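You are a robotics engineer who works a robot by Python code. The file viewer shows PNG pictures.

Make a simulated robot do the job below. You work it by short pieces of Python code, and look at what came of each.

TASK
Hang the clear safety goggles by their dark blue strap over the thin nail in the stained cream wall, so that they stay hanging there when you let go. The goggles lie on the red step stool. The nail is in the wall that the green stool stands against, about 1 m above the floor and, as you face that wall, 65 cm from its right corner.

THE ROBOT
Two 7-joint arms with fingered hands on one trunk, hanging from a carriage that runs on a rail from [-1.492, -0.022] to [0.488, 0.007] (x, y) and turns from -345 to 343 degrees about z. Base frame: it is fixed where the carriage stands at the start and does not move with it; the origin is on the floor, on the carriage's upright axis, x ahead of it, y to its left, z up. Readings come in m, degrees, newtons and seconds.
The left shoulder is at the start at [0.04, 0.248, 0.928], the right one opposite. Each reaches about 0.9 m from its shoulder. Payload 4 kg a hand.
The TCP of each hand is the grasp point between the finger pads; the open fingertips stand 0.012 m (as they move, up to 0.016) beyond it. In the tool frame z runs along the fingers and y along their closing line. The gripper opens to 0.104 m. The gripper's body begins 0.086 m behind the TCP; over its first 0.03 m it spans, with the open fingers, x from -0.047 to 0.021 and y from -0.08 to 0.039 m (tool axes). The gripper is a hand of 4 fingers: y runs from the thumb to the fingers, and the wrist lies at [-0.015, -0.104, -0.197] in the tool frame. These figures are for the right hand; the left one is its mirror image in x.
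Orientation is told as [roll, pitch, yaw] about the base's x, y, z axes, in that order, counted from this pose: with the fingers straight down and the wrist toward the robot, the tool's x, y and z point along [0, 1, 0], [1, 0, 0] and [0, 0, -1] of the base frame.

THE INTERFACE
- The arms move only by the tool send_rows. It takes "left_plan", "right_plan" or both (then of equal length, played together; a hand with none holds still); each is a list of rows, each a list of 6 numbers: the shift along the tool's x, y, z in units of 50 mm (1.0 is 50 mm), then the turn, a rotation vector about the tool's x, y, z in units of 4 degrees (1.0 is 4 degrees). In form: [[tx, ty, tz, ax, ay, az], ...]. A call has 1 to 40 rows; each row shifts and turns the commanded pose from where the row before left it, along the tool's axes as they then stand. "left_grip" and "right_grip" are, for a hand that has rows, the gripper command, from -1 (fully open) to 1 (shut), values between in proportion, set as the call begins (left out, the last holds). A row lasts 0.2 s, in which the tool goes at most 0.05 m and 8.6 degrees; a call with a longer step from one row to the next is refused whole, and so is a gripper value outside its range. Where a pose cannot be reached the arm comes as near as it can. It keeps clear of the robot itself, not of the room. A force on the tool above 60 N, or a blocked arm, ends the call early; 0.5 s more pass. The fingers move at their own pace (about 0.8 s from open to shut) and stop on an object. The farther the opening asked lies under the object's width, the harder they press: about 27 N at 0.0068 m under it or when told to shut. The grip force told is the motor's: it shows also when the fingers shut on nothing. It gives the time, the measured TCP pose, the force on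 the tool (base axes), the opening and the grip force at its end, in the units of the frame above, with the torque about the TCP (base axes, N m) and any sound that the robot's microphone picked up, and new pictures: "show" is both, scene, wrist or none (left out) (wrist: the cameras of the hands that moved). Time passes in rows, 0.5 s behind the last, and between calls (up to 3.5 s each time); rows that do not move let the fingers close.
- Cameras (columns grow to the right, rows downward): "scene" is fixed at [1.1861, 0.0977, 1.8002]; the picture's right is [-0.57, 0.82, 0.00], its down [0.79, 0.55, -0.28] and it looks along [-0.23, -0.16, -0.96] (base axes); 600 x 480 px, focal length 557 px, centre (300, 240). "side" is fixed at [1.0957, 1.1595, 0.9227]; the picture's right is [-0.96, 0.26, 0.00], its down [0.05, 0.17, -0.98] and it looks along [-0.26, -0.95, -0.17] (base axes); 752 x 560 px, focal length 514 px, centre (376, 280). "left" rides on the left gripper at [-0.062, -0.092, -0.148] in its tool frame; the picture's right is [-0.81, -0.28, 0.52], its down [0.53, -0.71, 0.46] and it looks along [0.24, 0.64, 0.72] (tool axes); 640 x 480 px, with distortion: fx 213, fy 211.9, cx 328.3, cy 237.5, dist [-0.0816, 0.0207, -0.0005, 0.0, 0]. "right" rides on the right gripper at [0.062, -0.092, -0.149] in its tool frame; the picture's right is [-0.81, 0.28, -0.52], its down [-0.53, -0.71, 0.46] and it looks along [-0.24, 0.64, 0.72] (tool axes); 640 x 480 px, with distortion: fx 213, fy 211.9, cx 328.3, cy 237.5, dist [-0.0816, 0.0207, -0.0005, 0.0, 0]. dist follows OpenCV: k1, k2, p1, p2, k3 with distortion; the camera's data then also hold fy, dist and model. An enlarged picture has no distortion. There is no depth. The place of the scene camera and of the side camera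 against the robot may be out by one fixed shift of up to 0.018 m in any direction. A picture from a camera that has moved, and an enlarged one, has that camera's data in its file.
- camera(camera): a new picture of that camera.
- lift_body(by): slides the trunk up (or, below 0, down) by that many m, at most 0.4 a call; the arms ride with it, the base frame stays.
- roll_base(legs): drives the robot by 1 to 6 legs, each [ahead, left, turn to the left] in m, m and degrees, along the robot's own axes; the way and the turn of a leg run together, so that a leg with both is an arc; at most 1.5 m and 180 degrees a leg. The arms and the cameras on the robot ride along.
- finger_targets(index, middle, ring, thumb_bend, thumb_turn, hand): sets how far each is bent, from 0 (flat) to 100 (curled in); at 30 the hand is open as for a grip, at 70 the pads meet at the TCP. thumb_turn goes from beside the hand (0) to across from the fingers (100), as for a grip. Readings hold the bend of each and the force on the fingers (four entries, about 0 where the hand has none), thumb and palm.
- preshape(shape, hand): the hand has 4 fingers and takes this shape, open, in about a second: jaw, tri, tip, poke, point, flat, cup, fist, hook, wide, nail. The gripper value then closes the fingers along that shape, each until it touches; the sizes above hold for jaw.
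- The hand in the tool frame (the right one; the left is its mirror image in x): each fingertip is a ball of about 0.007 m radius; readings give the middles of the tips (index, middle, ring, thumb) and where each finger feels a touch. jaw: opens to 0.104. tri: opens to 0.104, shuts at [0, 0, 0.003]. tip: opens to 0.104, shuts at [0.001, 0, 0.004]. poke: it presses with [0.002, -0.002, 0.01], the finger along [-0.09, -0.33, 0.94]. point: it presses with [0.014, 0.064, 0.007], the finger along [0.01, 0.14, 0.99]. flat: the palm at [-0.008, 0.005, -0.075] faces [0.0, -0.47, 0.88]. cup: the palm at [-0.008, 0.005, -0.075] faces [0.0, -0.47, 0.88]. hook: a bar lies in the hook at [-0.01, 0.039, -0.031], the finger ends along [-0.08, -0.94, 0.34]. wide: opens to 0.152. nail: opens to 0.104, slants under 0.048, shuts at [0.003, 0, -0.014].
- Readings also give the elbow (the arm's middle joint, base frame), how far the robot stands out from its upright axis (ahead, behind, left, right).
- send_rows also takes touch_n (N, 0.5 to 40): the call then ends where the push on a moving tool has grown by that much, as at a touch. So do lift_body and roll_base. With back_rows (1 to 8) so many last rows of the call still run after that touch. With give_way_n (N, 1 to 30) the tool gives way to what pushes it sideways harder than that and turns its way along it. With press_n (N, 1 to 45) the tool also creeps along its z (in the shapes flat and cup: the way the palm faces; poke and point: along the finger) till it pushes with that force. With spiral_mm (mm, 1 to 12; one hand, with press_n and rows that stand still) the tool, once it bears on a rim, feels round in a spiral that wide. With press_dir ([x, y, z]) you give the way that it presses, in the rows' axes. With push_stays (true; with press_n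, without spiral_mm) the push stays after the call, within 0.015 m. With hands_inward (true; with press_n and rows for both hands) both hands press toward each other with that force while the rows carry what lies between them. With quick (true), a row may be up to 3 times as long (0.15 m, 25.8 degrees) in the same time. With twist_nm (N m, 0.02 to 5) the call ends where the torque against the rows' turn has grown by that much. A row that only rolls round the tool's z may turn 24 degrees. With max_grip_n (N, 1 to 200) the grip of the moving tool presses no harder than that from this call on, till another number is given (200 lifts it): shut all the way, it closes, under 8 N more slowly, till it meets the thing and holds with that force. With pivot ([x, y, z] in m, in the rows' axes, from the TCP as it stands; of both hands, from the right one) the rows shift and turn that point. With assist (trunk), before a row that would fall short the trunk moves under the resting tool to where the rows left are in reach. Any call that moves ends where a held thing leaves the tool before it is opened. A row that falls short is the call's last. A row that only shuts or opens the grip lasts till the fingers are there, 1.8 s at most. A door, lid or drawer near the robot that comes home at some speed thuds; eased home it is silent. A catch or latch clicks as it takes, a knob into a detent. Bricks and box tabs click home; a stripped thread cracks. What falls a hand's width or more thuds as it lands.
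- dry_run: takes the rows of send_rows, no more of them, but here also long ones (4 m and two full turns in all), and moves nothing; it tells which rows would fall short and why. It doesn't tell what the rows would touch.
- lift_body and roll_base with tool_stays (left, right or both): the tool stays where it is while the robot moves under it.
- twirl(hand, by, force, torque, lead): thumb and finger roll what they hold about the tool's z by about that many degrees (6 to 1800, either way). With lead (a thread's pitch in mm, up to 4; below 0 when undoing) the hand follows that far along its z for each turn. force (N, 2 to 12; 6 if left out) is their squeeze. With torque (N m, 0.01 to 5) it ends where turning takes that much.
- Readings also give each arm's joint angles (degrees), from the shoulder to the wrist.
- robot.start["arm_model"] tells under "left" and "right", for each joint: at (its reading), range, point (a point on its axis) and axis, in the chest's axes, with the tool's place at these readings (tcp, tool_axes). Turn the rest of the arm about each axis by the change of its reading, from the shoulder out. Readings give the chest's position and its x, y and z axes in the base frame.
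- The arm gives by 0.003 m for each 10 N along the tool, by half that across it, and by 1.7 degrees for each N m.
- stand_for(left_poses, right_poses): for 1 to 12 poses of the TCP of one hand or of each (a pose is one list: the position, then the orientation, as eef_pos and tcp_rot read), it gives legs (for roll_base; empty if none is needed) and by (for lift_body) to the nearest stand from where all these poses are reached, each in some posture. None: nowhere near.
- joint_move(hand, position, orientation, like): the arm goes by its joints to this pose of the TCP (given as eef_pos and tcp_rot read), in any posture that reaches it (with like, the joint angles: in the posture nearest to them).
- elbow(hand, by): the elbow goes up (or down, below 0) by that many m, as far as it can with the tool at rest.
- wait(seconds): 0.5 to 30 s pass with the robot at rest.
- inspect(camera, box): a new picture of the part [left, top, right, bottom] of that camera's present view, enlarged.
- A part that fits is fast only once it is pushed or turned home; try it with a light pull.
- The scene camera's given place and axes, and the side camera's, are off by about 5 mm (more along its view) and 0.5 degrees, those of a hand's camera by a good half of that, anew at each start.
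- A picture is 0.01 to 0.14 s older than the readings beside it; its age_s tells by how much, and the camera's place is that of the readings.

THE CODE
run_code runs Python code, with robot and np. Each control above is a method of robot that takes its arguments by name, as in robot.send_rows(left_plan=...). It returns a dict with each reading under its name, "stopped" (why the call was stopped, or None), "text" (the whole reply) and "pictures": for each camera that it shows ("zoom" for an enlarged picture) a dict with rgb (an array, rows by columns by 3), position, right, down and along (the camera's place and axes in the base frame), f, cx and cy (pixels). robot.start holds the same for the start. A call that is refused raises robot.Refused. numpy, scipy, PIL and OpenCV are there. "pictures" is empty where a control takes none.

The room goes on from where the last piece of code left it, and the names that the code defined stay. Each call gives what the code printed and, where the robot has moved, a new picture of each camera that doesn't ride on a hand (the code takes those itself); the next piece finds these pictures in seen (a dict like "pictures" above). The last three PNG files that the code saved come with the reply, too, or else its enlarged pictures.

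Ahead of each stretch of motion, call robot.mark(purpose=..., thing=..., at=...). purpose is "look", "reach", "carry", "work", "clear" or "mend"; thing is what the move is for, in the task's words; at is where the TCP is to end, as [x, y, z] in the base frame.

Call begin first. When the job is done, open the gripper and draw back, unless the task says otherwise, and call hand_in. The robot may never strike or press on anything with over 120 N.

Request:
begin()

```text
The code runs in /workdir/runs/start0.
time_s: 0.0
left_eef_pos: [0.3319, 0.3184, 0.4193]
left_tcp_rot: [-0.1, 0.0, 0.0]
left_wrist_force: [-0.2, 0.2, -0.6]
left_ft_torque: [0.02, 0.01, -0.01]
left_gripper_width: 0.1036
left_gripper_force: 0.1
left_shape: jaw
left_bend: [30.0, 30.0, 30.0, 30.0, 97.0]
left_finger forces: [0.0, 0.0, 0.0, 0.0, 0.0, 0.1]
left_fingertips: [[-0.0052, 0.0583, 0.0028], [0.011, 0.0591, 0.0046], [0.0278, 0.0598, 0.0005], [0.0003, -0.0584, 0.0017]]
left_joint angles: [-37.9, 38.4, -2.5, 123.8, 9.6, -46.0, 31.3]
left_elbow: [-0.0911, 0.4497, 0.7096]
right_eef_pos: [0.3874, 0.006, 0.4735]
right_tcp_rot: [0.0, 0.0, 0.0]
right_wrist_force: [1.0, 1.1, 0.3]
right_ft_torque: [-0.01, 0.02, -0.01]
right_gripper_width: 0.1036
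right_gripper_force: 0.0
right_shape: jaw
right_bend: [30.0, 30.0, 30.0, 30.0, 97.0]
right_finger forces: [0.0, 0.0, 0.0, 0.0, 0.1, 0.1]
right_fingertips: [[0.0055, 0.0579, 0.0035], [-0.0108, 0.0592, 0.0038], [-0.0283, 0.0591, -0.0003], [-0.0003, -0.0591, 0.0023]]
right_joint angles: [-0.6, 8.0, -47.8, 112.3, -22.5, -81.0, 47.8]
right_elbow: [0.0572, -0.2708, 0.6003]
trunk travel left (down, up): [-0.05, 0.713]
robot x, y, heading: [0.0015, -0.0004, 0.0]
stands out: [0.465, 0.167, 0.528, 0.345]
chest position: [0.0002, 0.0013, 0.9279]
chest axes: [[1.0, 0.0, 0.0], [0.0, 1.0, 0.0], [0.0, 0.0, 1.0]]
at 0 s; pictures: scene, side
```

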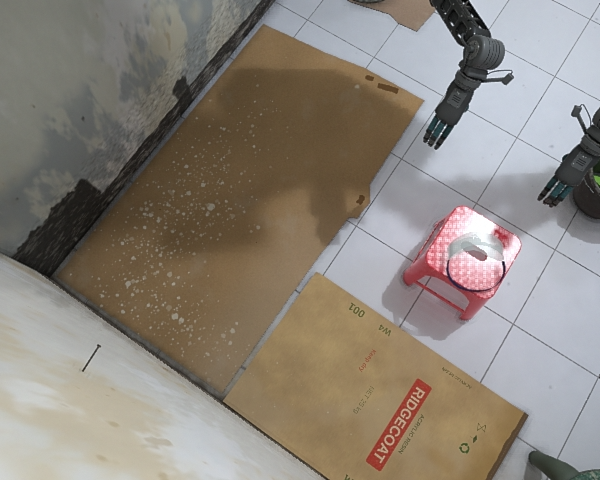

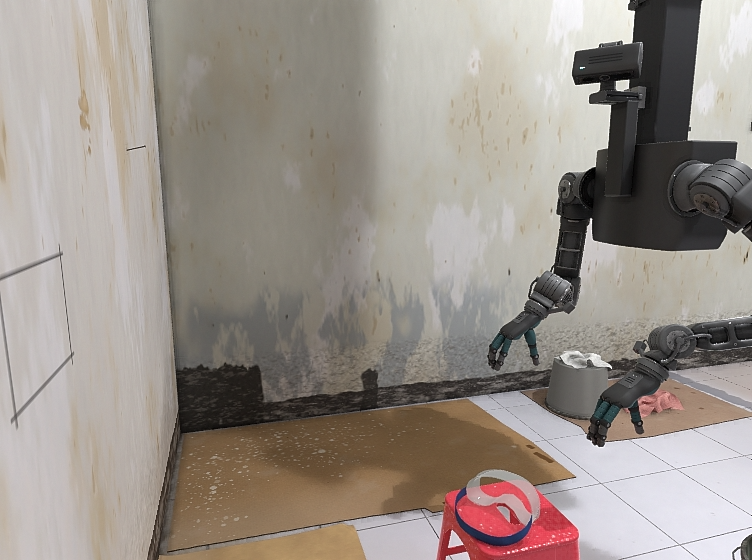

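```python
import numpy as np, json
from PIL import Image
print(robot.start.keys())
for k,v in robot.start['pictures'].items():
    print(k,{a:(b if a!='rgb' else b.shape) for a,b in v.items()})
print(robot.start['arm_model'])
z={}
z['sc_g']=robot.inspect(camera='scene',box=[425,205,535,305])['pictures']['zoom']
z['sd_g']=robot.inspect(camera='side',box=[435,455,565,560])['pictures']['zoom']
for k in z:
    Image.fromarray(z[k]['rgb']).save(k+'.png')
    print(k,{a:(b if a!='rgb' else b.shape) for a,b in z[k].items()})
```

```text
dict_keys(['stopped', 'text', 'time_s', 'left_eef_pos', 'left_tcp_rot', 'left_wrist_force', 'left_ft_torque', 'left_gripper_width', 'left_gripper_force', 'left_shape', 'left_bend', 'left_finger forces', 'left_fingertips', 'left_joint angles', 'left_elbow', 'right_eef_pos', 'right_tcp_rot', 'right_wrist_force', 'right_ft_torque', 'right_gripper_width', 'right_gripper_force', 'right_shape', 'right_bend', 'right_finger forces', 'right_fingertips', 'right_joint angles', 'right_elbow', 'trunk travel left (down, up)', 'robot x, y, heading', 'stands out', 'chest position', 'chest axes', 'pictures', 'arm_model'])
scene {'position': array([1.1861, 0.0977, 1.8002]), 'right': array([-0.5714,  0.8207,  0.    ]), 'down': array([ 0.788 ,  0.5487, -0.2793]), 'along': array([-0.2292, -0.1596, -0.9602]), 'f': 557.0, 'cx': 300.0, 'cy': 240.0, 'age_s': 0.036, 'rgb': (480, 600, 3)}
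right {'position': array([0.2936, 0.0683, 0.6202]), 'right': array([ 0.2755, -0.8105,  0.5168]), 'down': array([-0.713 , -0.5329, -0.4555]), 'along': array([ 0.6446, -0.243 , -0.7249]), 'f': 213.0, 'cx': 328.3, 'cy': 237.5, 'fy': 211.9, 'dist': array([-0.0816,  0.0207, -0.0005,  0.    ,  0.    ]), 'model': 'radial', 'age_s': 0.035, 'rgb': (480, 640, 3)}
left {'position': array([0.2391, 0.2545, 0.5682]), 'right': array([-0.2751, -0.8106, -0.517 ]), 'down': array([-0.7134,  0.5326, -0.4554]), 'along': array([ 0.6444,  0.2436, -0.7248]), 'f': 213.0, 'cx': 328.3, 'cy': 237.5, 'fy': 211.9, 'dist': array([-0.0816,  0.0207, -0.0005,  0.    ,  0.    ]), 'model': 'radial', 'age_s': 0.049, 'rgb': (480, 640, 3)}
side {'position': array([1.0957, 1.1595, 0.9227]), 'right': array([-0.9647,  0.2634,  0.    ]), 'down': array([ 0.0455,  0.1666, -0.985 ]), 'along': array([-0.2595, -0.9502, -0.1727]), 'f': 514.1, 'cx': 376.0, 'cy': 280.0, 'age_s': 0.05, 'rgb': (560, 752, 3)}
{'left': {'at': [-37.94, 38.4, -2.48, 123.82, 9.55, -46.05, 31.29], 'range': [[-66.0, 170.0], [-23.0, 147.0], [-147.0, 147.0], [2.0, 144.0], [-164.0, 164.0], [-115.0, 115.0], [-172.0, 172.0]], 'point': [[0.04, 0.1765, 0.0], [0.04, 0.2483, 0.0], [-0.0069, 0.3087, -0.0601], [-0.0926, 0.4488, -0.2201], [0.0105, 0.422, -0.2674], [0.2278, 0.3326, -0.3114], [0.2609, 0.3326, -0.3553]], 'axis': [[0.0, -1.0, 0.0], [0.7887, 0.0, -0.6148], [0.4818, -0.6212, 0.6181], [-0.4157, -0.7829, -0.4628], [-0.909, 0.3739, 0.184], [-0.4148, -0.8546, -0.3125], [-0.6019, 0.0001, 0.7986]], 'slides': [False, False, False, False, False, False, False], 'tcp': [0.3322, 0.3176, -0.5087], 'tool_axes': [[0.0, 1.0, -0.0001], [1.0, 0.0, 0.0], [0.0, -0.0001, -1.0]]}, 'right': {'at': [-0.63, 7.96, -47.81, 112.28, -22.51, -80.95, 47.75], 'range': [[-66.0,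 170.0], [-23.0, 147.0], [-147.0, 147.0], [2.0, 144.0], [-164.0, 164.0], [-115.0, 115.0], [-172.0, 172.0]], 'point': [[0.04, -0.1765, 0.0], [0.04, -0.2483, 0.0], [0.0389, -0.2618, -0.0964], [0.057, -0.2706, -0.3247], [0.1348, -0.1837, -0.3234], [0.2841, -0.0089, -0.258], [0.3172, -0.0089, -0.3019]], 'axis': [[0.0, -1.0, 0.0], [-0.9999, 0.0, 0.011], [-0.0109, -0.1385, -0.9903], [0.7419, -0.6651, 0.0848], [0.6245, 0.7315, 0.2737], [0.592, -0.6719, 0.4451], [0.6013, 0.0005, -0.799]], 'slides': [False, False, False, False, False, False, False], 'tcp': [0.3884, 0.0062, -0.4553], 'tool_axes': [[-0.0007, 1.0, 0.0001], [1.0, 0.0007, -0.0006], [-0.0006, 0.0001, -1.0]]}}
sc_g {'position': array([1.1861, 0.0977, 1.8002]), 'right': array([-0.5714,  0.8207,  0.    ]), 'down': array([ 0.788 ,  0.5487, -0.2793]), 'along': array([-0.2292, -0.1596, -0.9602]), 'f': 2673.8, 'cx': -564.0, 'cy': 168.0, 'age_s': 0.036, 'rgb': (480, 600, 3)}
sd_g {'position': array([1.0957, 1.1595, 0.9227]), 'right': array([-0.9647,  0.2634,  0.    ]), 'down': array([ 0.0455,  0.1666, -0.985 ]), 'along': array([-0.2595, -0.9502, -0.1727]), 'f': 2741.9, 'cx': -285.3, 'cy': -933.3, 'age_s': 0.05, 'rgb': (560, 752, 3)}
at 0 s; pictures: sc_g.png, sd_g.png
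```

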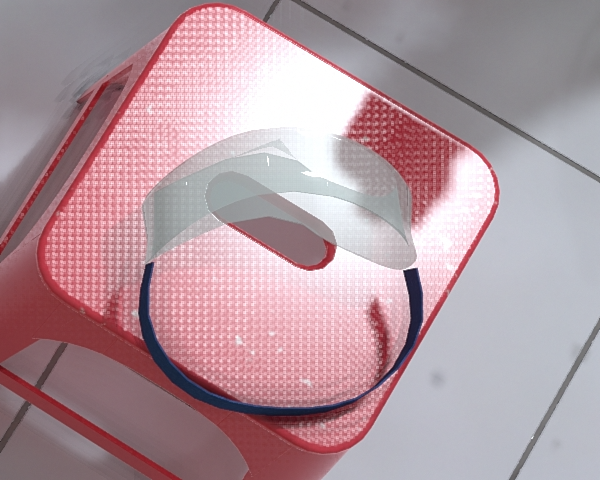

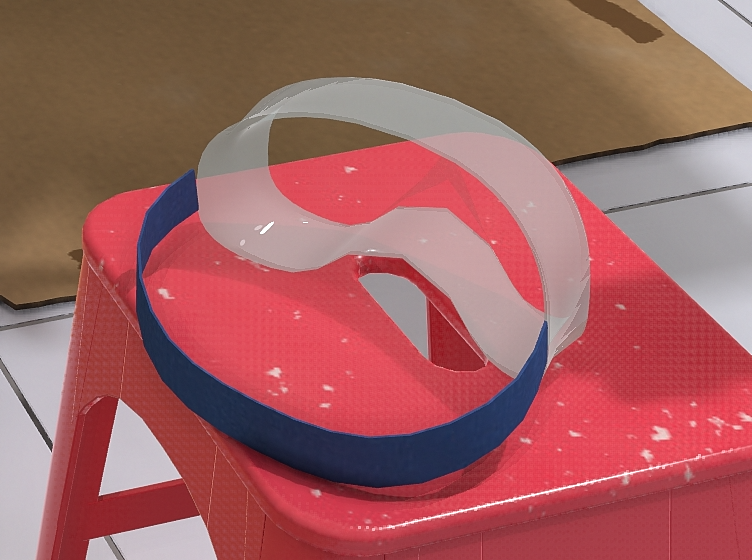

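```python
z['sc_n']=robot.inspect(camera='scene',box=[45,320,145,400])['pictures']['zoom']
z['sd_n']=robot.inspect(camera='side',box=[75,105,200,198])['pictures']['zoom']
for k in ['sc_n','sd_n']:
    Image.fromarray(z[k]['rgb']).save(k+'.png')
    print(k,{a:(b if a!='rgb' else b.shape) for a,b in z[k].items()})
```

```text
sc_n {'position': array([1.1861, 0.0977, 1.8002]), 'right': array([-0.5714,  0.8207,  0.    ]), 'down': array([ 0.788 ,  0.5487, -0.2793]), 'along': array([-0.2292, -0.1596, -0.9602]), 'f': 3342.2, 'cx': 1530.0, 'cy': -480.0, 'age_s': 0.036, 'rgb': (480, 600, 3)}
sd_n {'position': array([1.0957, 1.1595, 0.9227]), 'right': array([-0.9647,  0.2634,  0.    ]), 'down': array([ 0.0455,  0.1666, -0.985 ]), 'along': array([-0.2595, -0.9502, -0.1727]), 'f': 3092.9, 'cx': 1810.8, 'cy': 1053.1, 'age_s': 0.05, 'rgb': (560, 752, 3)}
at 0 s; pictures: sc_n.png, sd_n.png
```

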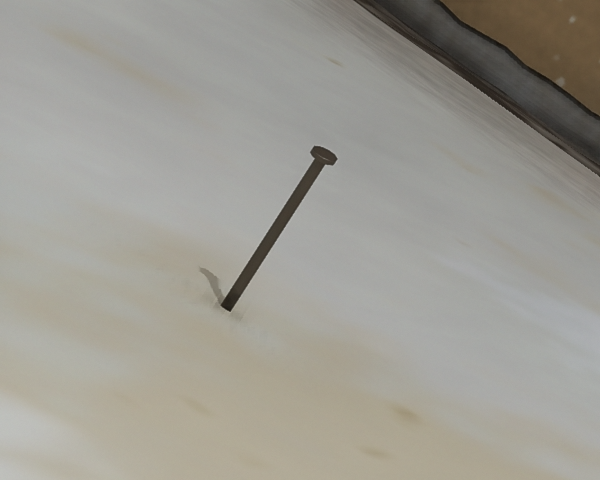

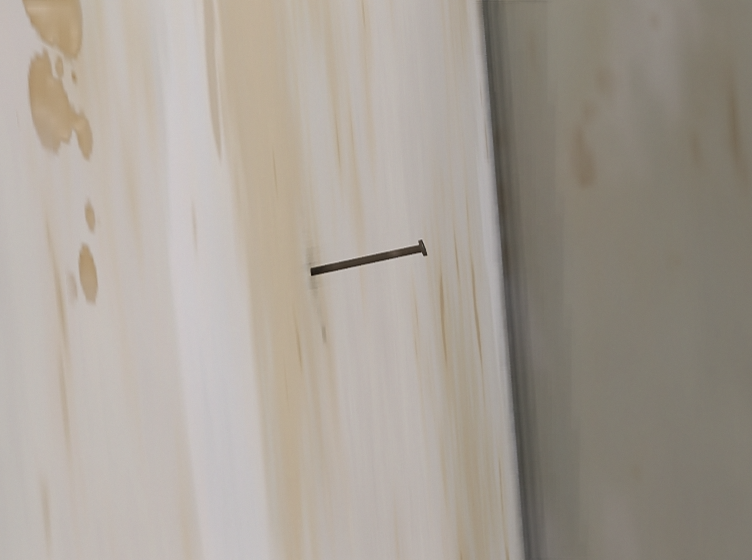

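```python
for k in ['left','right']:
    Image.fromarray(robot.start['pictures'][k]['rgb']).save(k+'.png')
```

```text
at 0 s; pictures: left.png, right.png
```

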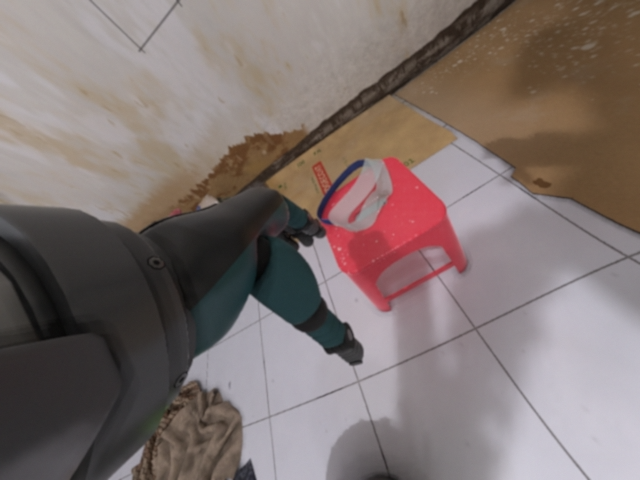

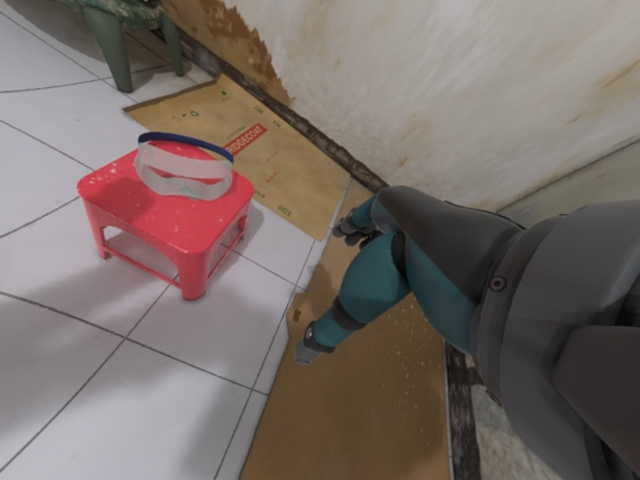

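```python
import cv2
from scipy.spatial.transform import Rotation as Rot
np.set_printoptions(precision=4,suppress=True,linewidth=160)
def ray(c,u,v):
    if 'dist' in c and c.get('dist') is not None:
        K=np.array([[c['f'],0,c['cx']],[0,c.get('fy',c['f']),c['cy']],[0,0,1]])
        x,y=cv2.undistortPointsIter(np.array([[[u,v]]],float),K,np.array(c['dist']),None,None,(3,100,1e-9))[0,0]
    else:
        x=(u-c['cx'])/c['f']; y=(v-c['cy'])/c.get('fy',c['f'])
    d=x*np.array(c['right'])+y*np.array(c['down'])+np.array(c['along'])
    return np.array(c['position'],float),d/np.linalg.norm(d)
def proj(c,P):
    P=np.atleast_2d(P)-np.array(c['position'])
    X=P@np.array(c['right']);Y=P@np.array(c['down']);Z=P@np.array(c['along'])
    x=X/Z;y=Y/Z
    if 'dist' in c and c.get('dist') is not None:
        k1,k2,p1,p2,k3=c['dist'];r2=x*x+y*y
        s=1+k1*r2+k2*r2*r2+k3*r2**3
        x,y=x*s+2*p1*x*y+p2*(r2+2*x*x),y*s+p1*(r2+2*y*y)+2*p2*x*y
    return np.stack([c['cx']+c['f']*x,c['cy']+c.get('fy',c['f'])*y],1)
def tri(*obs):
    A=np.zeros((3,3));b=np.zeros(3);rs=[]
    for c,u,v in obs:
        o,d=ray(c,u,v);M=np.eye(3)-np.outer(d,d);A+=M;b+=M@o;rs.append((o,M))
    p=np.linalg.solve(A,b)
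    return p,[round(float(np.linalg.norm(M@(p-o))),4) for o,M in rs]
def onz(c,u,v,zz):
    o,d=ray(c,u,v);return o+d*(zz-o[2])/d[2]
print('nail base',tri((z['sc_n'],226,308),(z['sd_n'],312,271)))
print('nail head',tri((z['sc_n'],324,155),(z['sd_n'],423,248)))
print('strap end A top',tri((z['sc_g'],148,263),(z['sd_g'],193,170)))
print('strap end B top',tri((z['sc_g'],414,269),(z['sd_g'],546,322)))
S=robot.start['pictures']
# wall base line
for uv in [(52,277),(224,400),(320,475)]: print('wall foot',onz(S['scene'],*uv,0))
for uv in [(180,432),(160,552)]: print('wall foot side',onz(S['side'],*uv,0))
for k,box in [('right',[70,110,270,260]),('left',[290,130,450,250])]:
    z[k+'0']=robot.inspect(camera=k,box=box)['pictures']['zoom']
    Image.fromarray(z[k+'0']['rgb']).save(k+'0.png')
```

```text
nail base (array([ 1.3264, -0.1708,  1.0131]), [0.0026, 0.0026])
nail head (array([ 1.2862, -0.1717,  1.0227]), [0.0029, 0.0029])
strap end A top (array([0.6351, 0.22  , 0.2844]), [0.0011, 0.0011])
strap end B top (array([0.5512, 0.3486, 0.2863]), [0.002, 0.002])
wall foot [ 1.3287 -0.8009  0.    ]
wall foot [ 1.3161 -0.0995  0.    ]
wall foot [1.3243 0.267  0.    ]
wall foot side [ 1.3378 -0.8321  0.    ]
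wall foot side [ 1.3216 -0.1341  0.    ]
at 0 s; pictures: right0.png, left0.png
```

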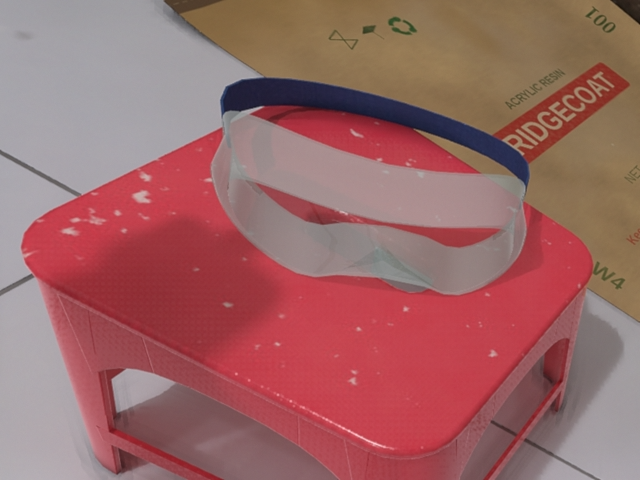

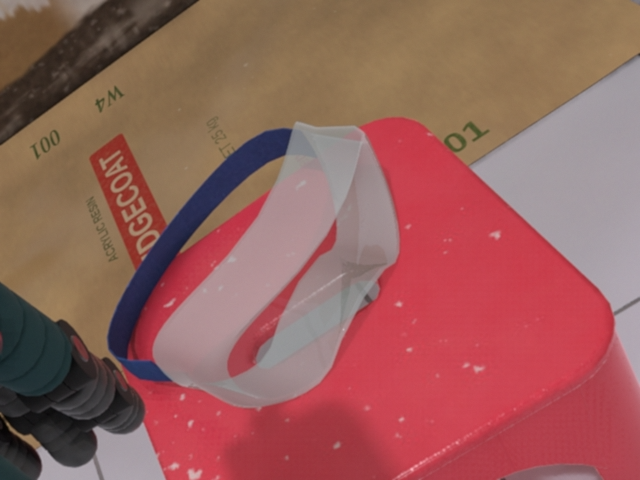

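```python
z['sc_g2']=robot.inspect(camera='scene',box=[435,222,520,298])['pictures']['zoom']
def up(im,s=2): return cv2.resize(im,None,fx=s,fy=s,interpolation=cv2.INTER_CUBIC)
Image.fromarray(up(z['sc_g']['rgb'][100:450,110:450],3)).save('a.png')
Image.fromarray(up(z['sd_g']['rgb'][50:520,110:620],2)).save('b.png')
Image.fromarray(up(z['right0']['rgb'][50:320,190:560],3)).save('c.png')
```

```text
at 0 s; pictures: a.png, b.png, c.png
```

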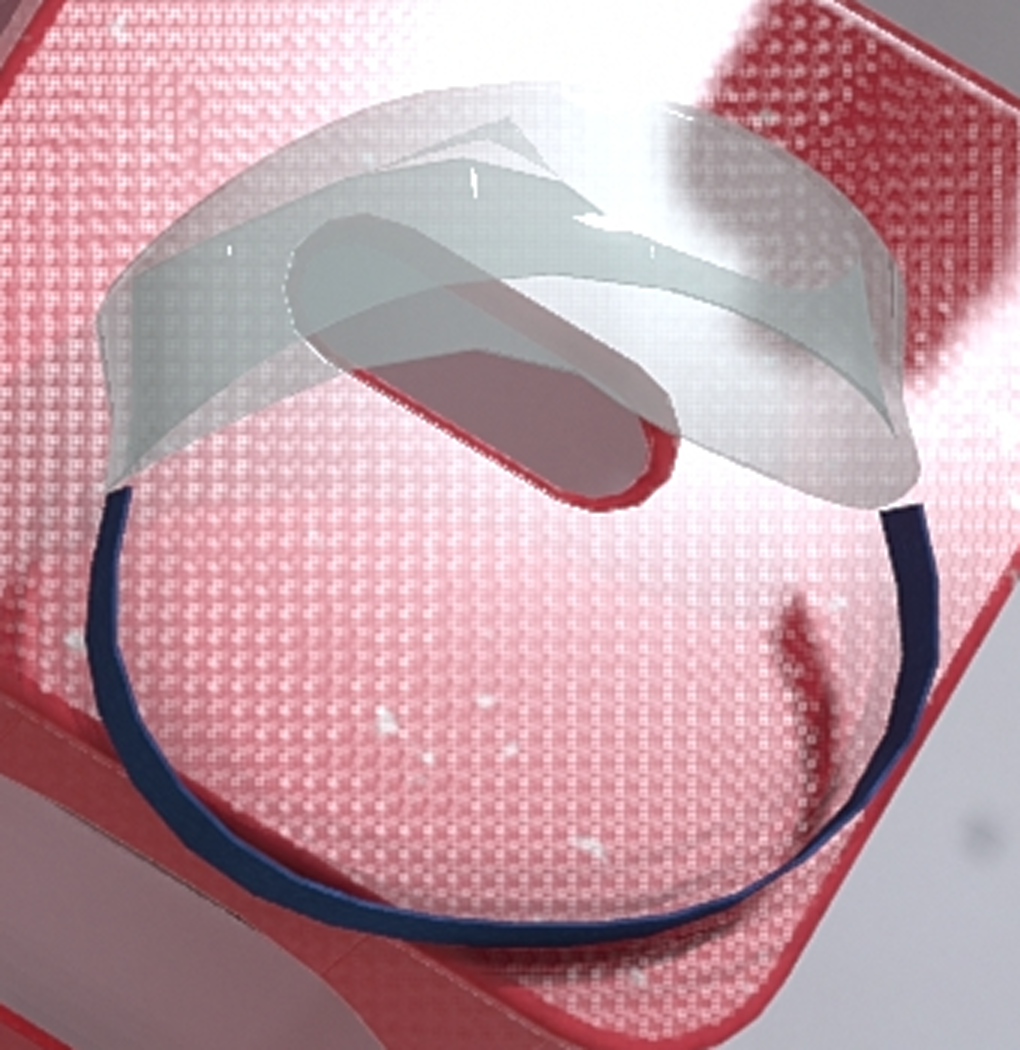

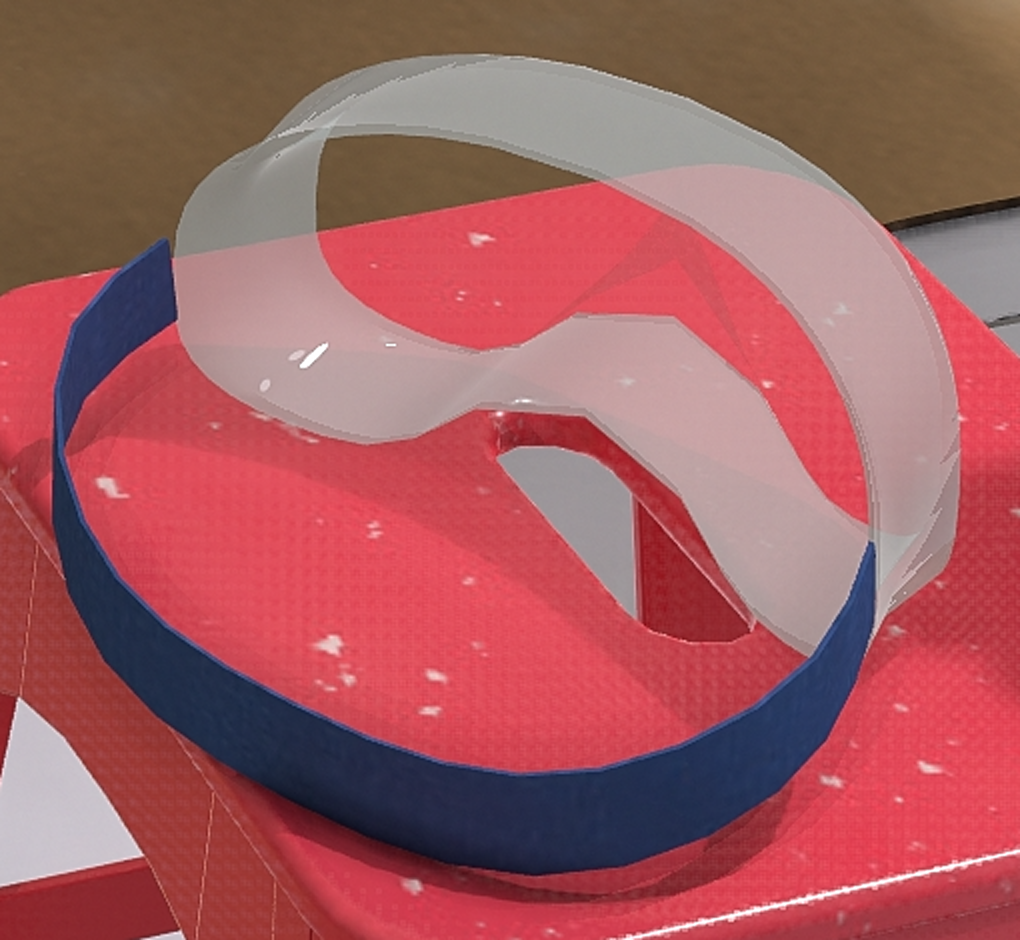

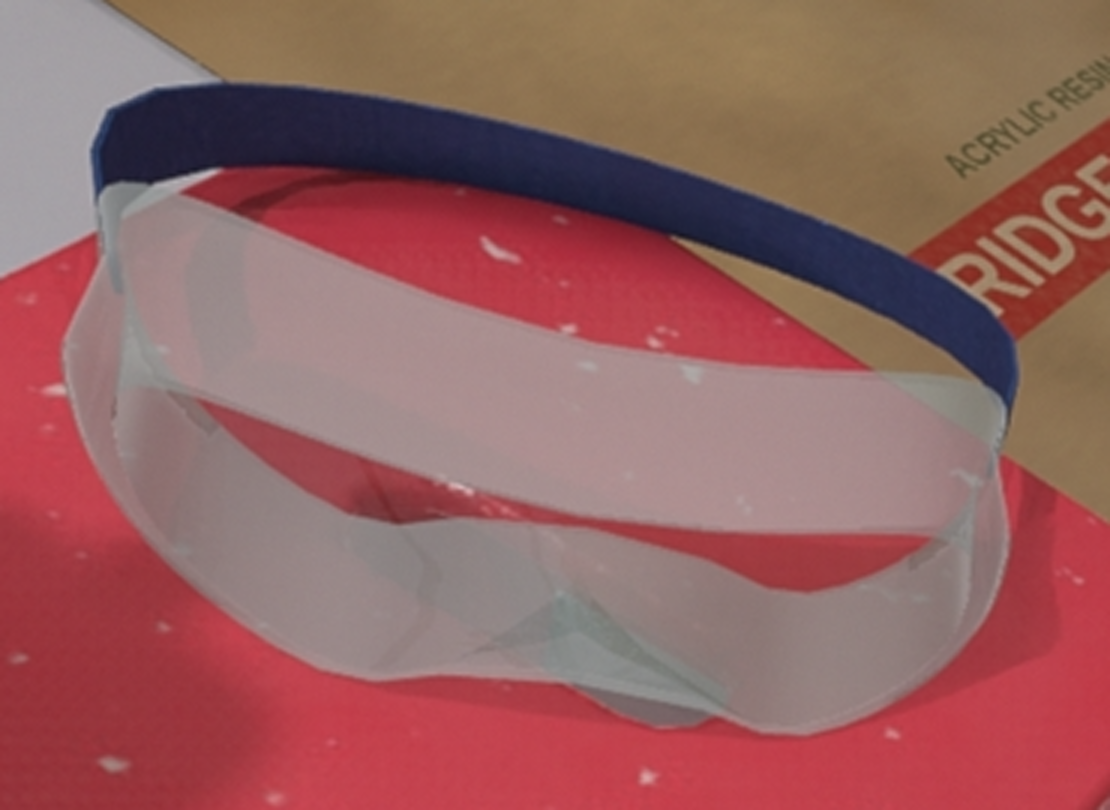

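```python
from scipy.optimize import least_squares
A=lambda u,v:(z['sc_g'],110+(u+.5)/3-.5,100+(v+.5)/3-.5)
B=lambda u,v:(z['sd_g'],110+(u+.5)/2-.5,50+(v+.5)/2-.5)
C=lambda u,v:(z['right0'],190+(u+.5)/3-.5,50+(v+.5)/3-.5)
top_sc=[(129,490),(118,560),(118,645),(130,710),(180,780),(240,835),(310,880),(400,912),(520,922),(640,918),(740,895),(800,860),(858,812),(912,745),(937,665),(937,580),(921,506)]
top_sd=[(163,240),(120,272),(75,318),(57,385),(57,450),(75,520),(112,575),(170,628),(240,675),(330,725),(440,763),(520,772),(600,770),(680,745),(760,705),(815,655),(850,595),(870,542)]
def onplane(ob,pl):
    o,d=ray(*ob); n=np.array([-pl[0],-pl[1],1.]); p0=np.array([.62,.3,pl[2]])
    return o+d*((p0-o)@n)/(d@n)
def dpoly(p,L):
    best=9
    for a,b in zip(L[:-1],L[1:]):
        t=np.clip((p-a)@(b-a)/((b-a)@(b-a)),0,1);best=min(best,np.linalg.norm(a+t*(b-a)-p))
    return best
def res(pl):
    L1=np.array([onplane(A(*u),pl) for u in top_sc]);L2=np.array([onplane(B(*u),pl) for u in top_sd])
    return [dpoly(p,L1) for p in L2]+[np.linalg.norm(L1[0]-L2[0]),np.linalg.norm(L1[-1]-L2[-1])]
r=least_squares(res,[0,0,.28]);print(r.x,np.round(r.fun,4))
pl=r.x
L1=np.array([onplane(A(*u),pl) for u in top_sc]);print(L1)
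print('A top',tri(A(129,490),B(163,240)),'A bot',tri(A(106,493),B(176,316)))
print('B top',tri(A(921,506),B(870,542)))
print('nose apex',tri(A(510,119),B(678,222)),tri(A(510,119),B(678,222),C(563,592)))
print('hole corner', tri(A(476,350),B(586,411)))
# stool plane
print('spk',tri(A(386,720),B(110,487)),tri(A(590,848),B(328,645)))
# overlay on hand cams
for k in ['right0','left0']:
    im=up(z[k]['rgb'],2).copy()
    for u,v in proj(z[k],L1): cv2.circle(im,(int(u*2),int(v*2)),3,(255,255,0),-1)
    Image.fromarray(im).save(k+'_o.png')
```

```text
[-0.374  -0.2185  0.279 ] [0.0007 0.0028 0.0062 0.0049 0.0065 0.0074 0.0061 0.0039 0.0025 0.0029 0.0018 0.0004 0.0004 0.0021 0.0032 0.0029 0.0025 0.0017 0.0065 0.0086]
[[0.6347 0.222  0.2906]
 [0.646  0.2278 0.2851]
 [0.6583 0.2371 0.2784]
 [0.6664 0.2461 0.2734]
 [0.6711 0.2617 0.2683]
 [0.6726 0.2773 0.2643]
 [0.6715 0.2934 0.2612]
 [0.6663 0.3112 0.2592]
 [0.6546 0.3314 0.2592]
 [0.6409 0.3501 0.2602]
 [0.6267 0.3634 0.2627]
 [0.6151 0.369  0.2658]
 [0.6019 0.3729 0.2699]
 [0.5863 0.374  0.2754]
 [0.5722 0.3691 0.2818]
 [0.56   0.3597 0.2884]
 [0.5512 0.3491 0.294 ]]
A top (array([0.6355, 0.2218, 0.2861]), [0.0023, 0.0023]) A bot (array([0.6314, 0.22  , 0.2672]), [0.0021, 0.0021])
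B top (array([0.5513, 0.3492, 0.2875]), [0.0028, 0.0028])
nose apex (array([0.5294, 0.2443, 0.2869]), [0.0039, 0.0039]) (array([0.5229, 0.2381, 0.2765]), [0.0085, 0.0063, 0.0062])
hole corner (array([0.5628, 0.2656, 0.2629]), [0.0023, 0.0023])
spk (array([0.6601, 0.2832, 0.2808]), [0.0171, 0.0171]) (array([0.6473, 0.3311, 0.2737]), [0.0078, 0.0078])
at 0 s; pictures: right0_o.png, left0_o.png
```

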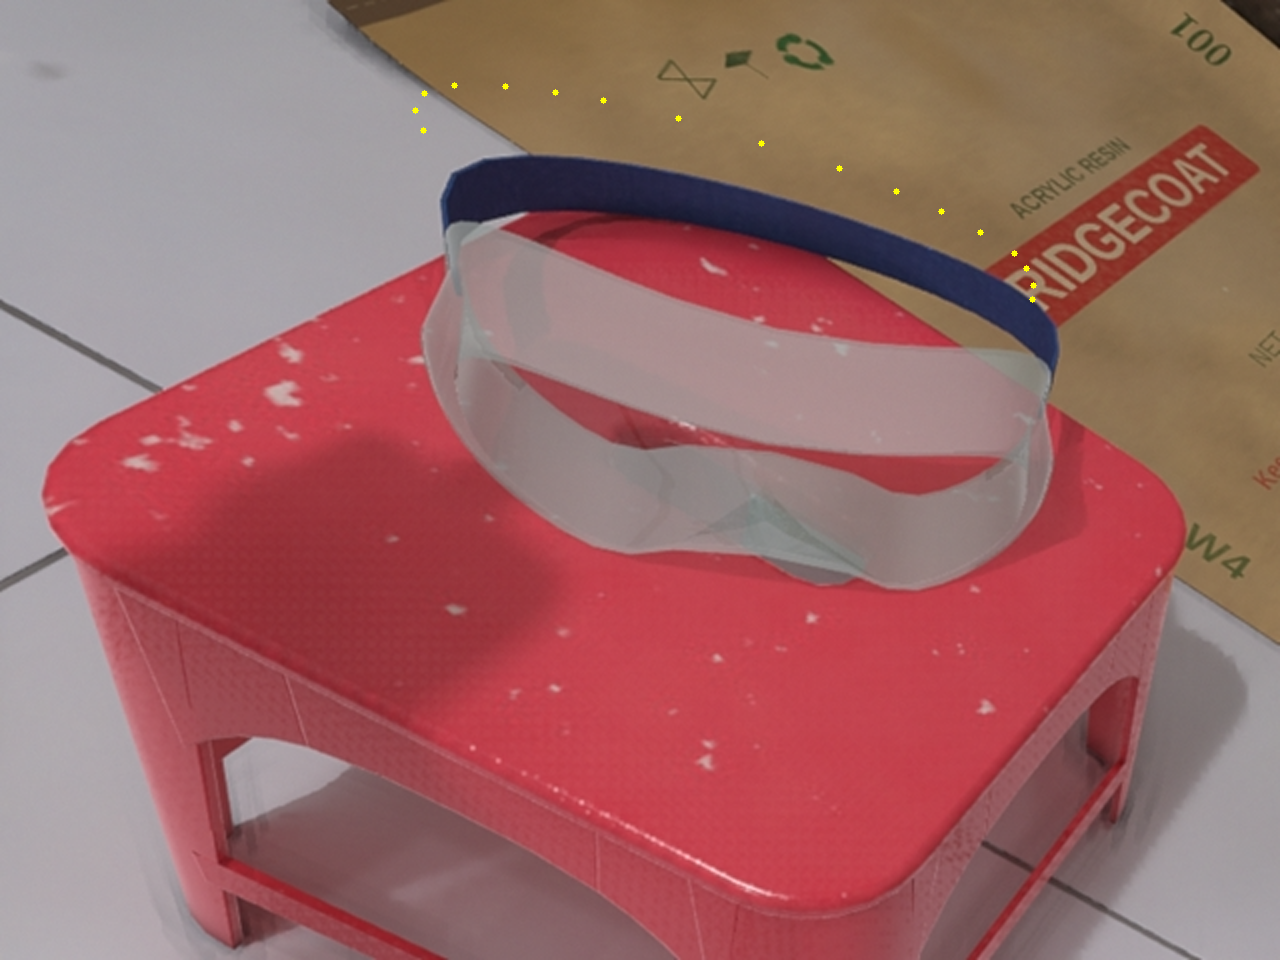

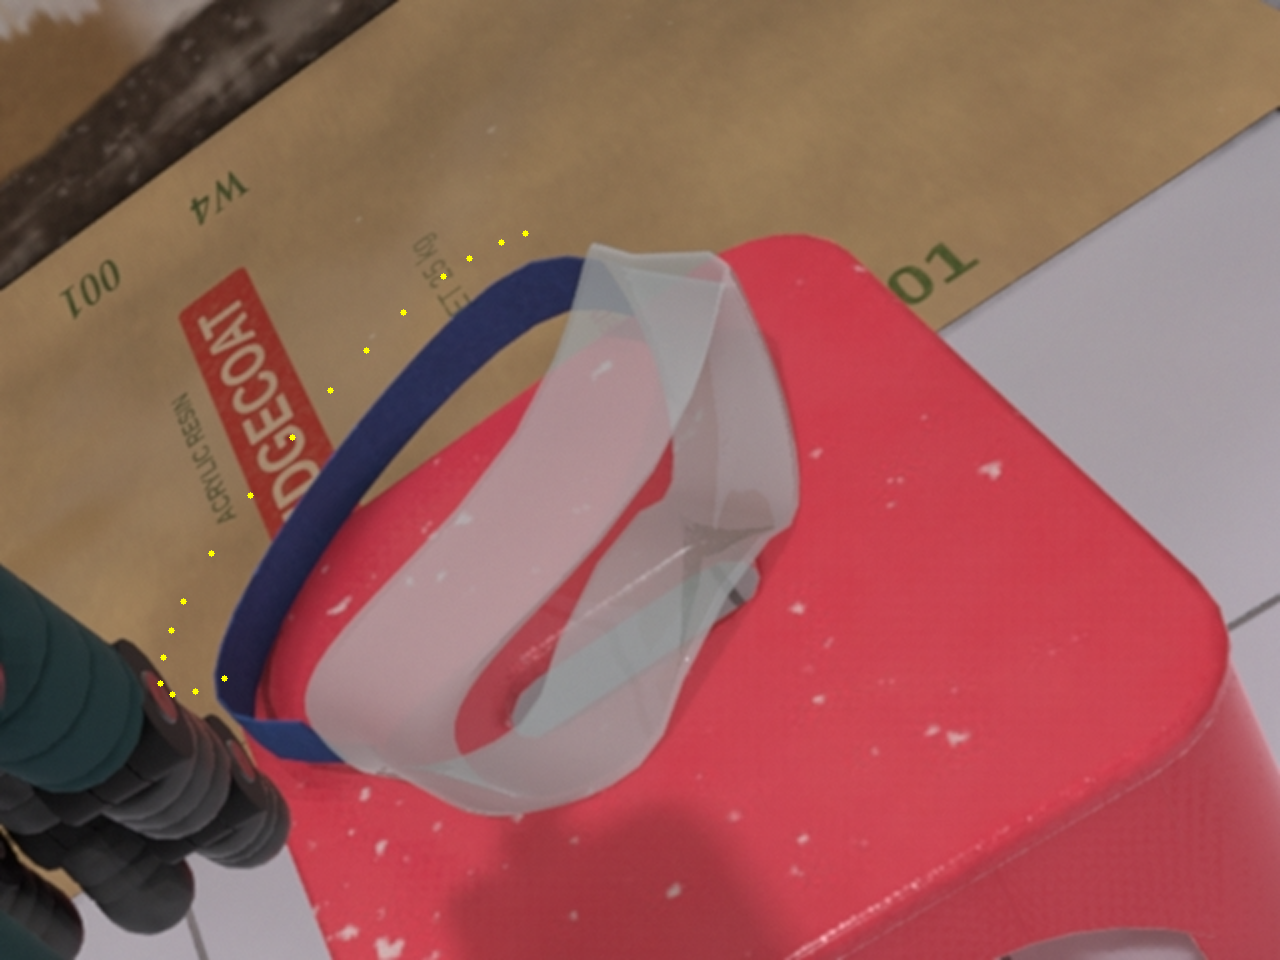

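```python
R2=lambda u,v:(z['right0'],(u+.5)/2-.5,(v+.5)/2-.5)
L2=lambda u,v:(z['left0'],(u+.5)/2-.5,(v+.5)/2-.5)
pairs=[((986,707),(991,469)),((706,762),(957,737)),((709,744),(933,731)),((812,618),(797,608)),((717,658),(818,699)),((456,609),(673,890)),((392,539),(573,915)),((563,632),(735,816)),((555,688),(803,839)),((283,394),(389,950)),((290,352),(348,933)),((710,265),(339,607)),((975,589),(816,453))]
SP=[]
for a,b in pairs:
    p,e=tri(R2(*a),L2(*b));SP.append(p);print(p,e)
SP=np.array(SP)
z['sd_s']=robot.inspect(camera='side',box=[440,455,590,560])['pictures']['zoom']
im=up(z['sd_s']['rgb'],2).copy()
for i,(u,v) in enumerate(proj(z['sd_s'],SP)):
    cv2.circle(im,(int(u*2),int(v*2)),3,(255,255,0),-1);cv2.putText(im,str(i),(int(u*2)+4,int(v*2)),0,.6,(255,255,0),1)
Image.fromarray(im).save('a.png')
def Rm(rpy):
    return Rot.from_euler('xyz',rpy,degrees=True).as_matrix()@np.array([[0,1,0],[1,0,0],[0,0,-1.]]).T
def tips(r,h):
    return np.array(r[h+'_eef_pos'])+np.array(r[h+'_fingertips'])@Rm(r[h+'_tcp_rot']).T
TP=np.vstack([tips(robot.start,'left'),tips(robot.start,'right')])
z['sd_h']=robot.inspect(camera='side',box=[475,320,665,460])['pictures']['zoom']
z['sc_h']=robot.inspect(camera='scene',box=[410,95,580,225])['pictures']['zoom']
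for k,n in [('sd_h','b.png'),('sc_h','c.png')]:
    im=up(z[k]['rgb'],2).copy()
    for i,(u,v) in enumerate(proj(z[k],TP)):
        print(k,i,u*2,v*2)
        cv2.circle(im,(int(u*2),int(v*2)),3,(255,255,0),-1);cv2.putText(im,str(i),(int(u*2)+4,int(v*2)),0,.6,(255,255,0),1)
    Image.fromarray(im).save(n)
```

```text
[0.5287 0.16   0.2227] [0.0007, 0.0007]
[0.4646 0.207  0.223 ] [0.0008, 0.0008]
[0.4701 0.2104 0.2223] [0.0007, 0.0007]
[0.5246 0.2179 0.2227] [0.0009, 0.0009]
[0.4955 0.2272 0.223 ] [0.001, 0.001]
[0.469  0.2821 0.2231] [0.0012, 0.0012]
[0.4779 0.307  0.2236] [0.0013, 0.0013]
[0.4783 0.2598 0.2233] [0.001, 0.001]
[0.4625 0.2492 0.2227] [0.0009, 0.0009]
[0.5002 0.3561 0.2234] [0.0013, 0.0013]
[0.5123 0.365  0.2243] [0.0012, 0.0012]
[0.6248 0.3277 0.2254] [0.001, 0.001]
[0.5674 0.1893 0.2229] [0.0007, 0.0007]
sd_h 0 949.5799479527142 921.8451737916475
sd_h 1 988.0062260597293 957.0505505994543
sd_h 2 1031.2937124239152 972.9510948660288
sd_h 3 1332.4328973157726 873.7312729297473
sd_h 4 205.23609614901375 373.838361355588
sd_h 5 177.43902492697623 359.0441866883793
sd_h 6 152.82775624175247 330.5548887689858
sd_h 7 509.46946934435994 333.9207330365535
sc_h 0 905.5082915044651 718.709136834172
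sc_h 1 940.8647556074928 745.2067218947398
sc_h 2 984.6108591947467 766.9490455690602
sc_h 3 1064.153185397819 490.3875836175898
sc_h 4 172.54252209593847 346.2502400084469
sc_h 5 132.92241532296225 326.4338261929338
sc_h 6 95.15364075877255 296.7720462380058
sc_h 7 319.72608584679153 105.7148044668329
at 0 s; pictures: a.png, b.png, c.png
```

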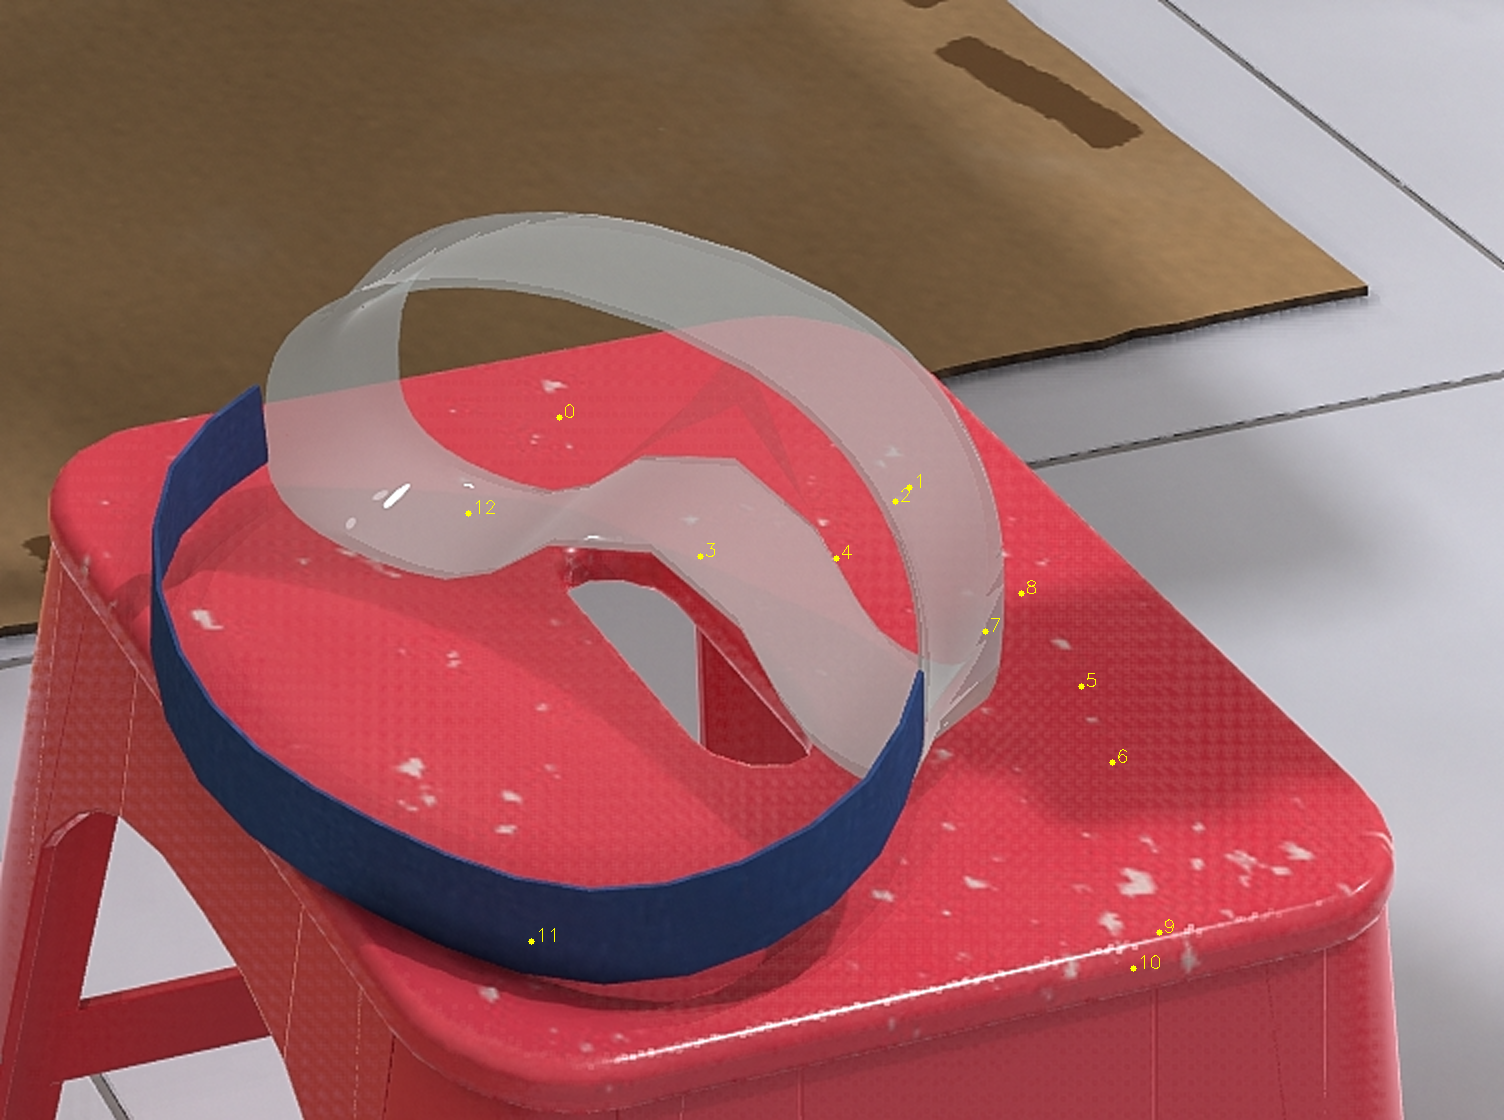

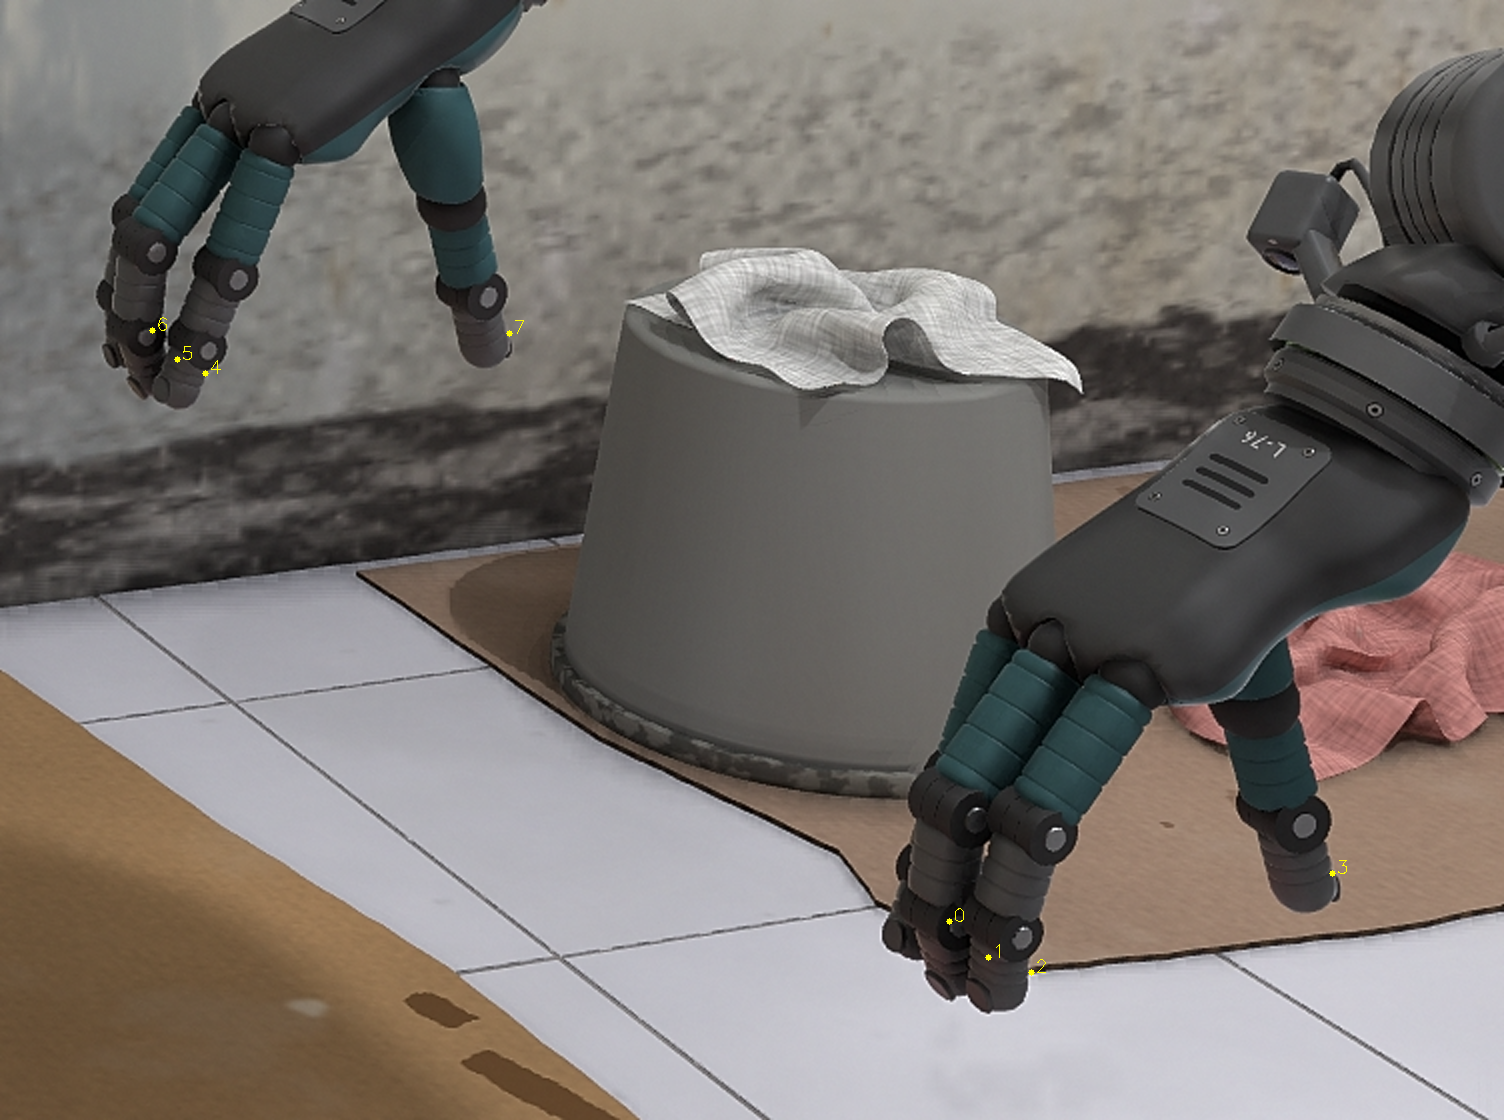

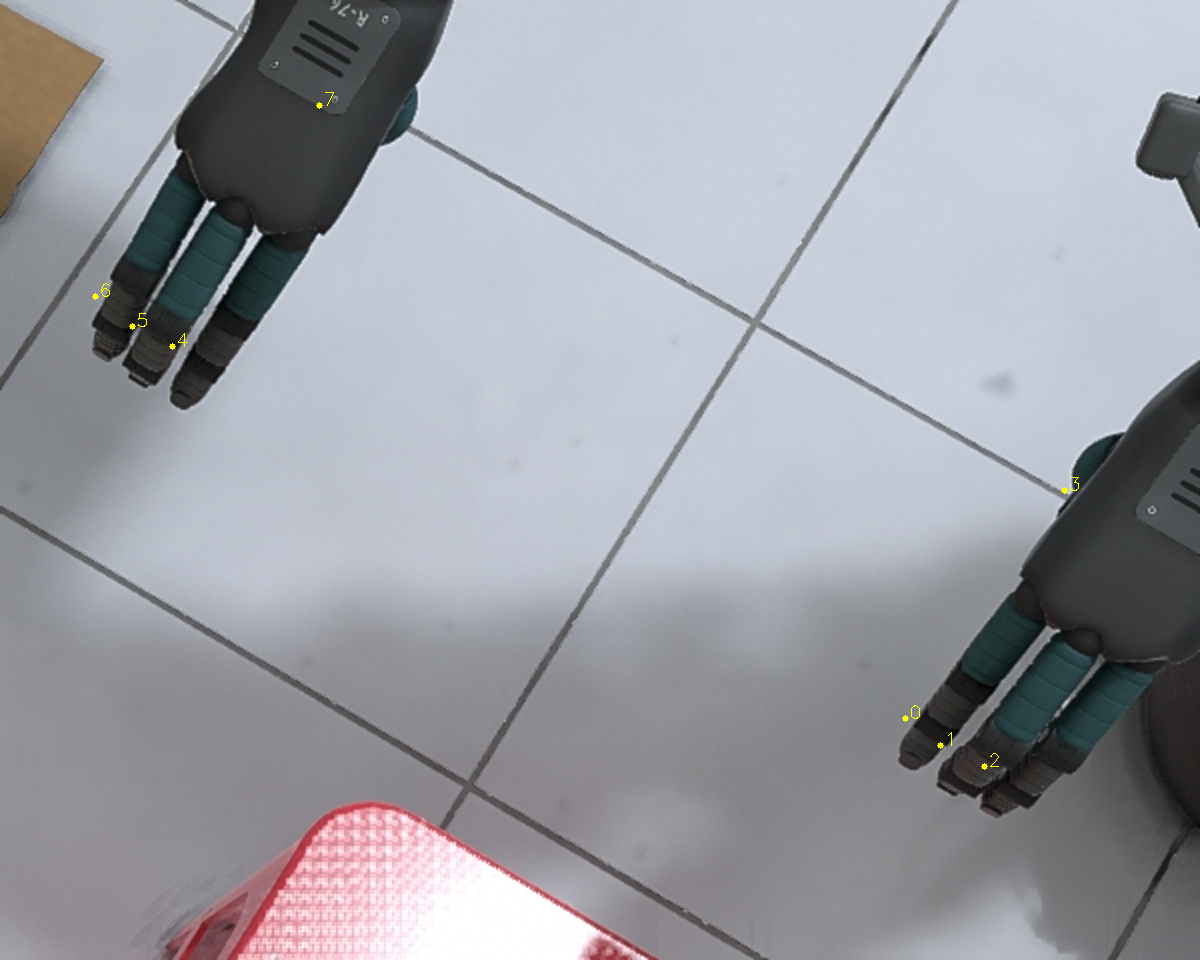

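```python
H2=lambda k,u,v:(z[k],(u+.5)/2-.5,(v+.5)/2-.5)
X1=onz(*H2('sc_h',755,322),0);X2=onz(*H2('sc_h',470,787),0);print(X1,X2)
ex=X2-X1;ey=np.array([-ex[1],ex[0],0])
G={(i,j):X1+i*ex+j*ey for i in range(-2,4) for j in range(-3,4)}
for k,n in [('left','a.png'),('right','b.png'),('side','c.png')]:
    im=up(S[k]['rgb'],2).copy()
    for ij,p in G.items():
        if (p-S[k]['position'])@S[k]['along']<0.2: continue
        u,v=proj(S[k],p)[0]
        if 0<u<760 and 0<v<560:
            cv2.circle(im,(int(u*2),int(v*2)),3,(255,255,0),-1);cv2.putText(im,str(ij),(int(u*2)+4,int(v*2)),0,.6,(255,255,0),1)
    Image.fromarray(im).save(n)
```

```text
[0.0043 0.2146 0.    ] [0.303  0.2208 0.    ]
at 0 s; pictures: a.png, b.png, c.png
```

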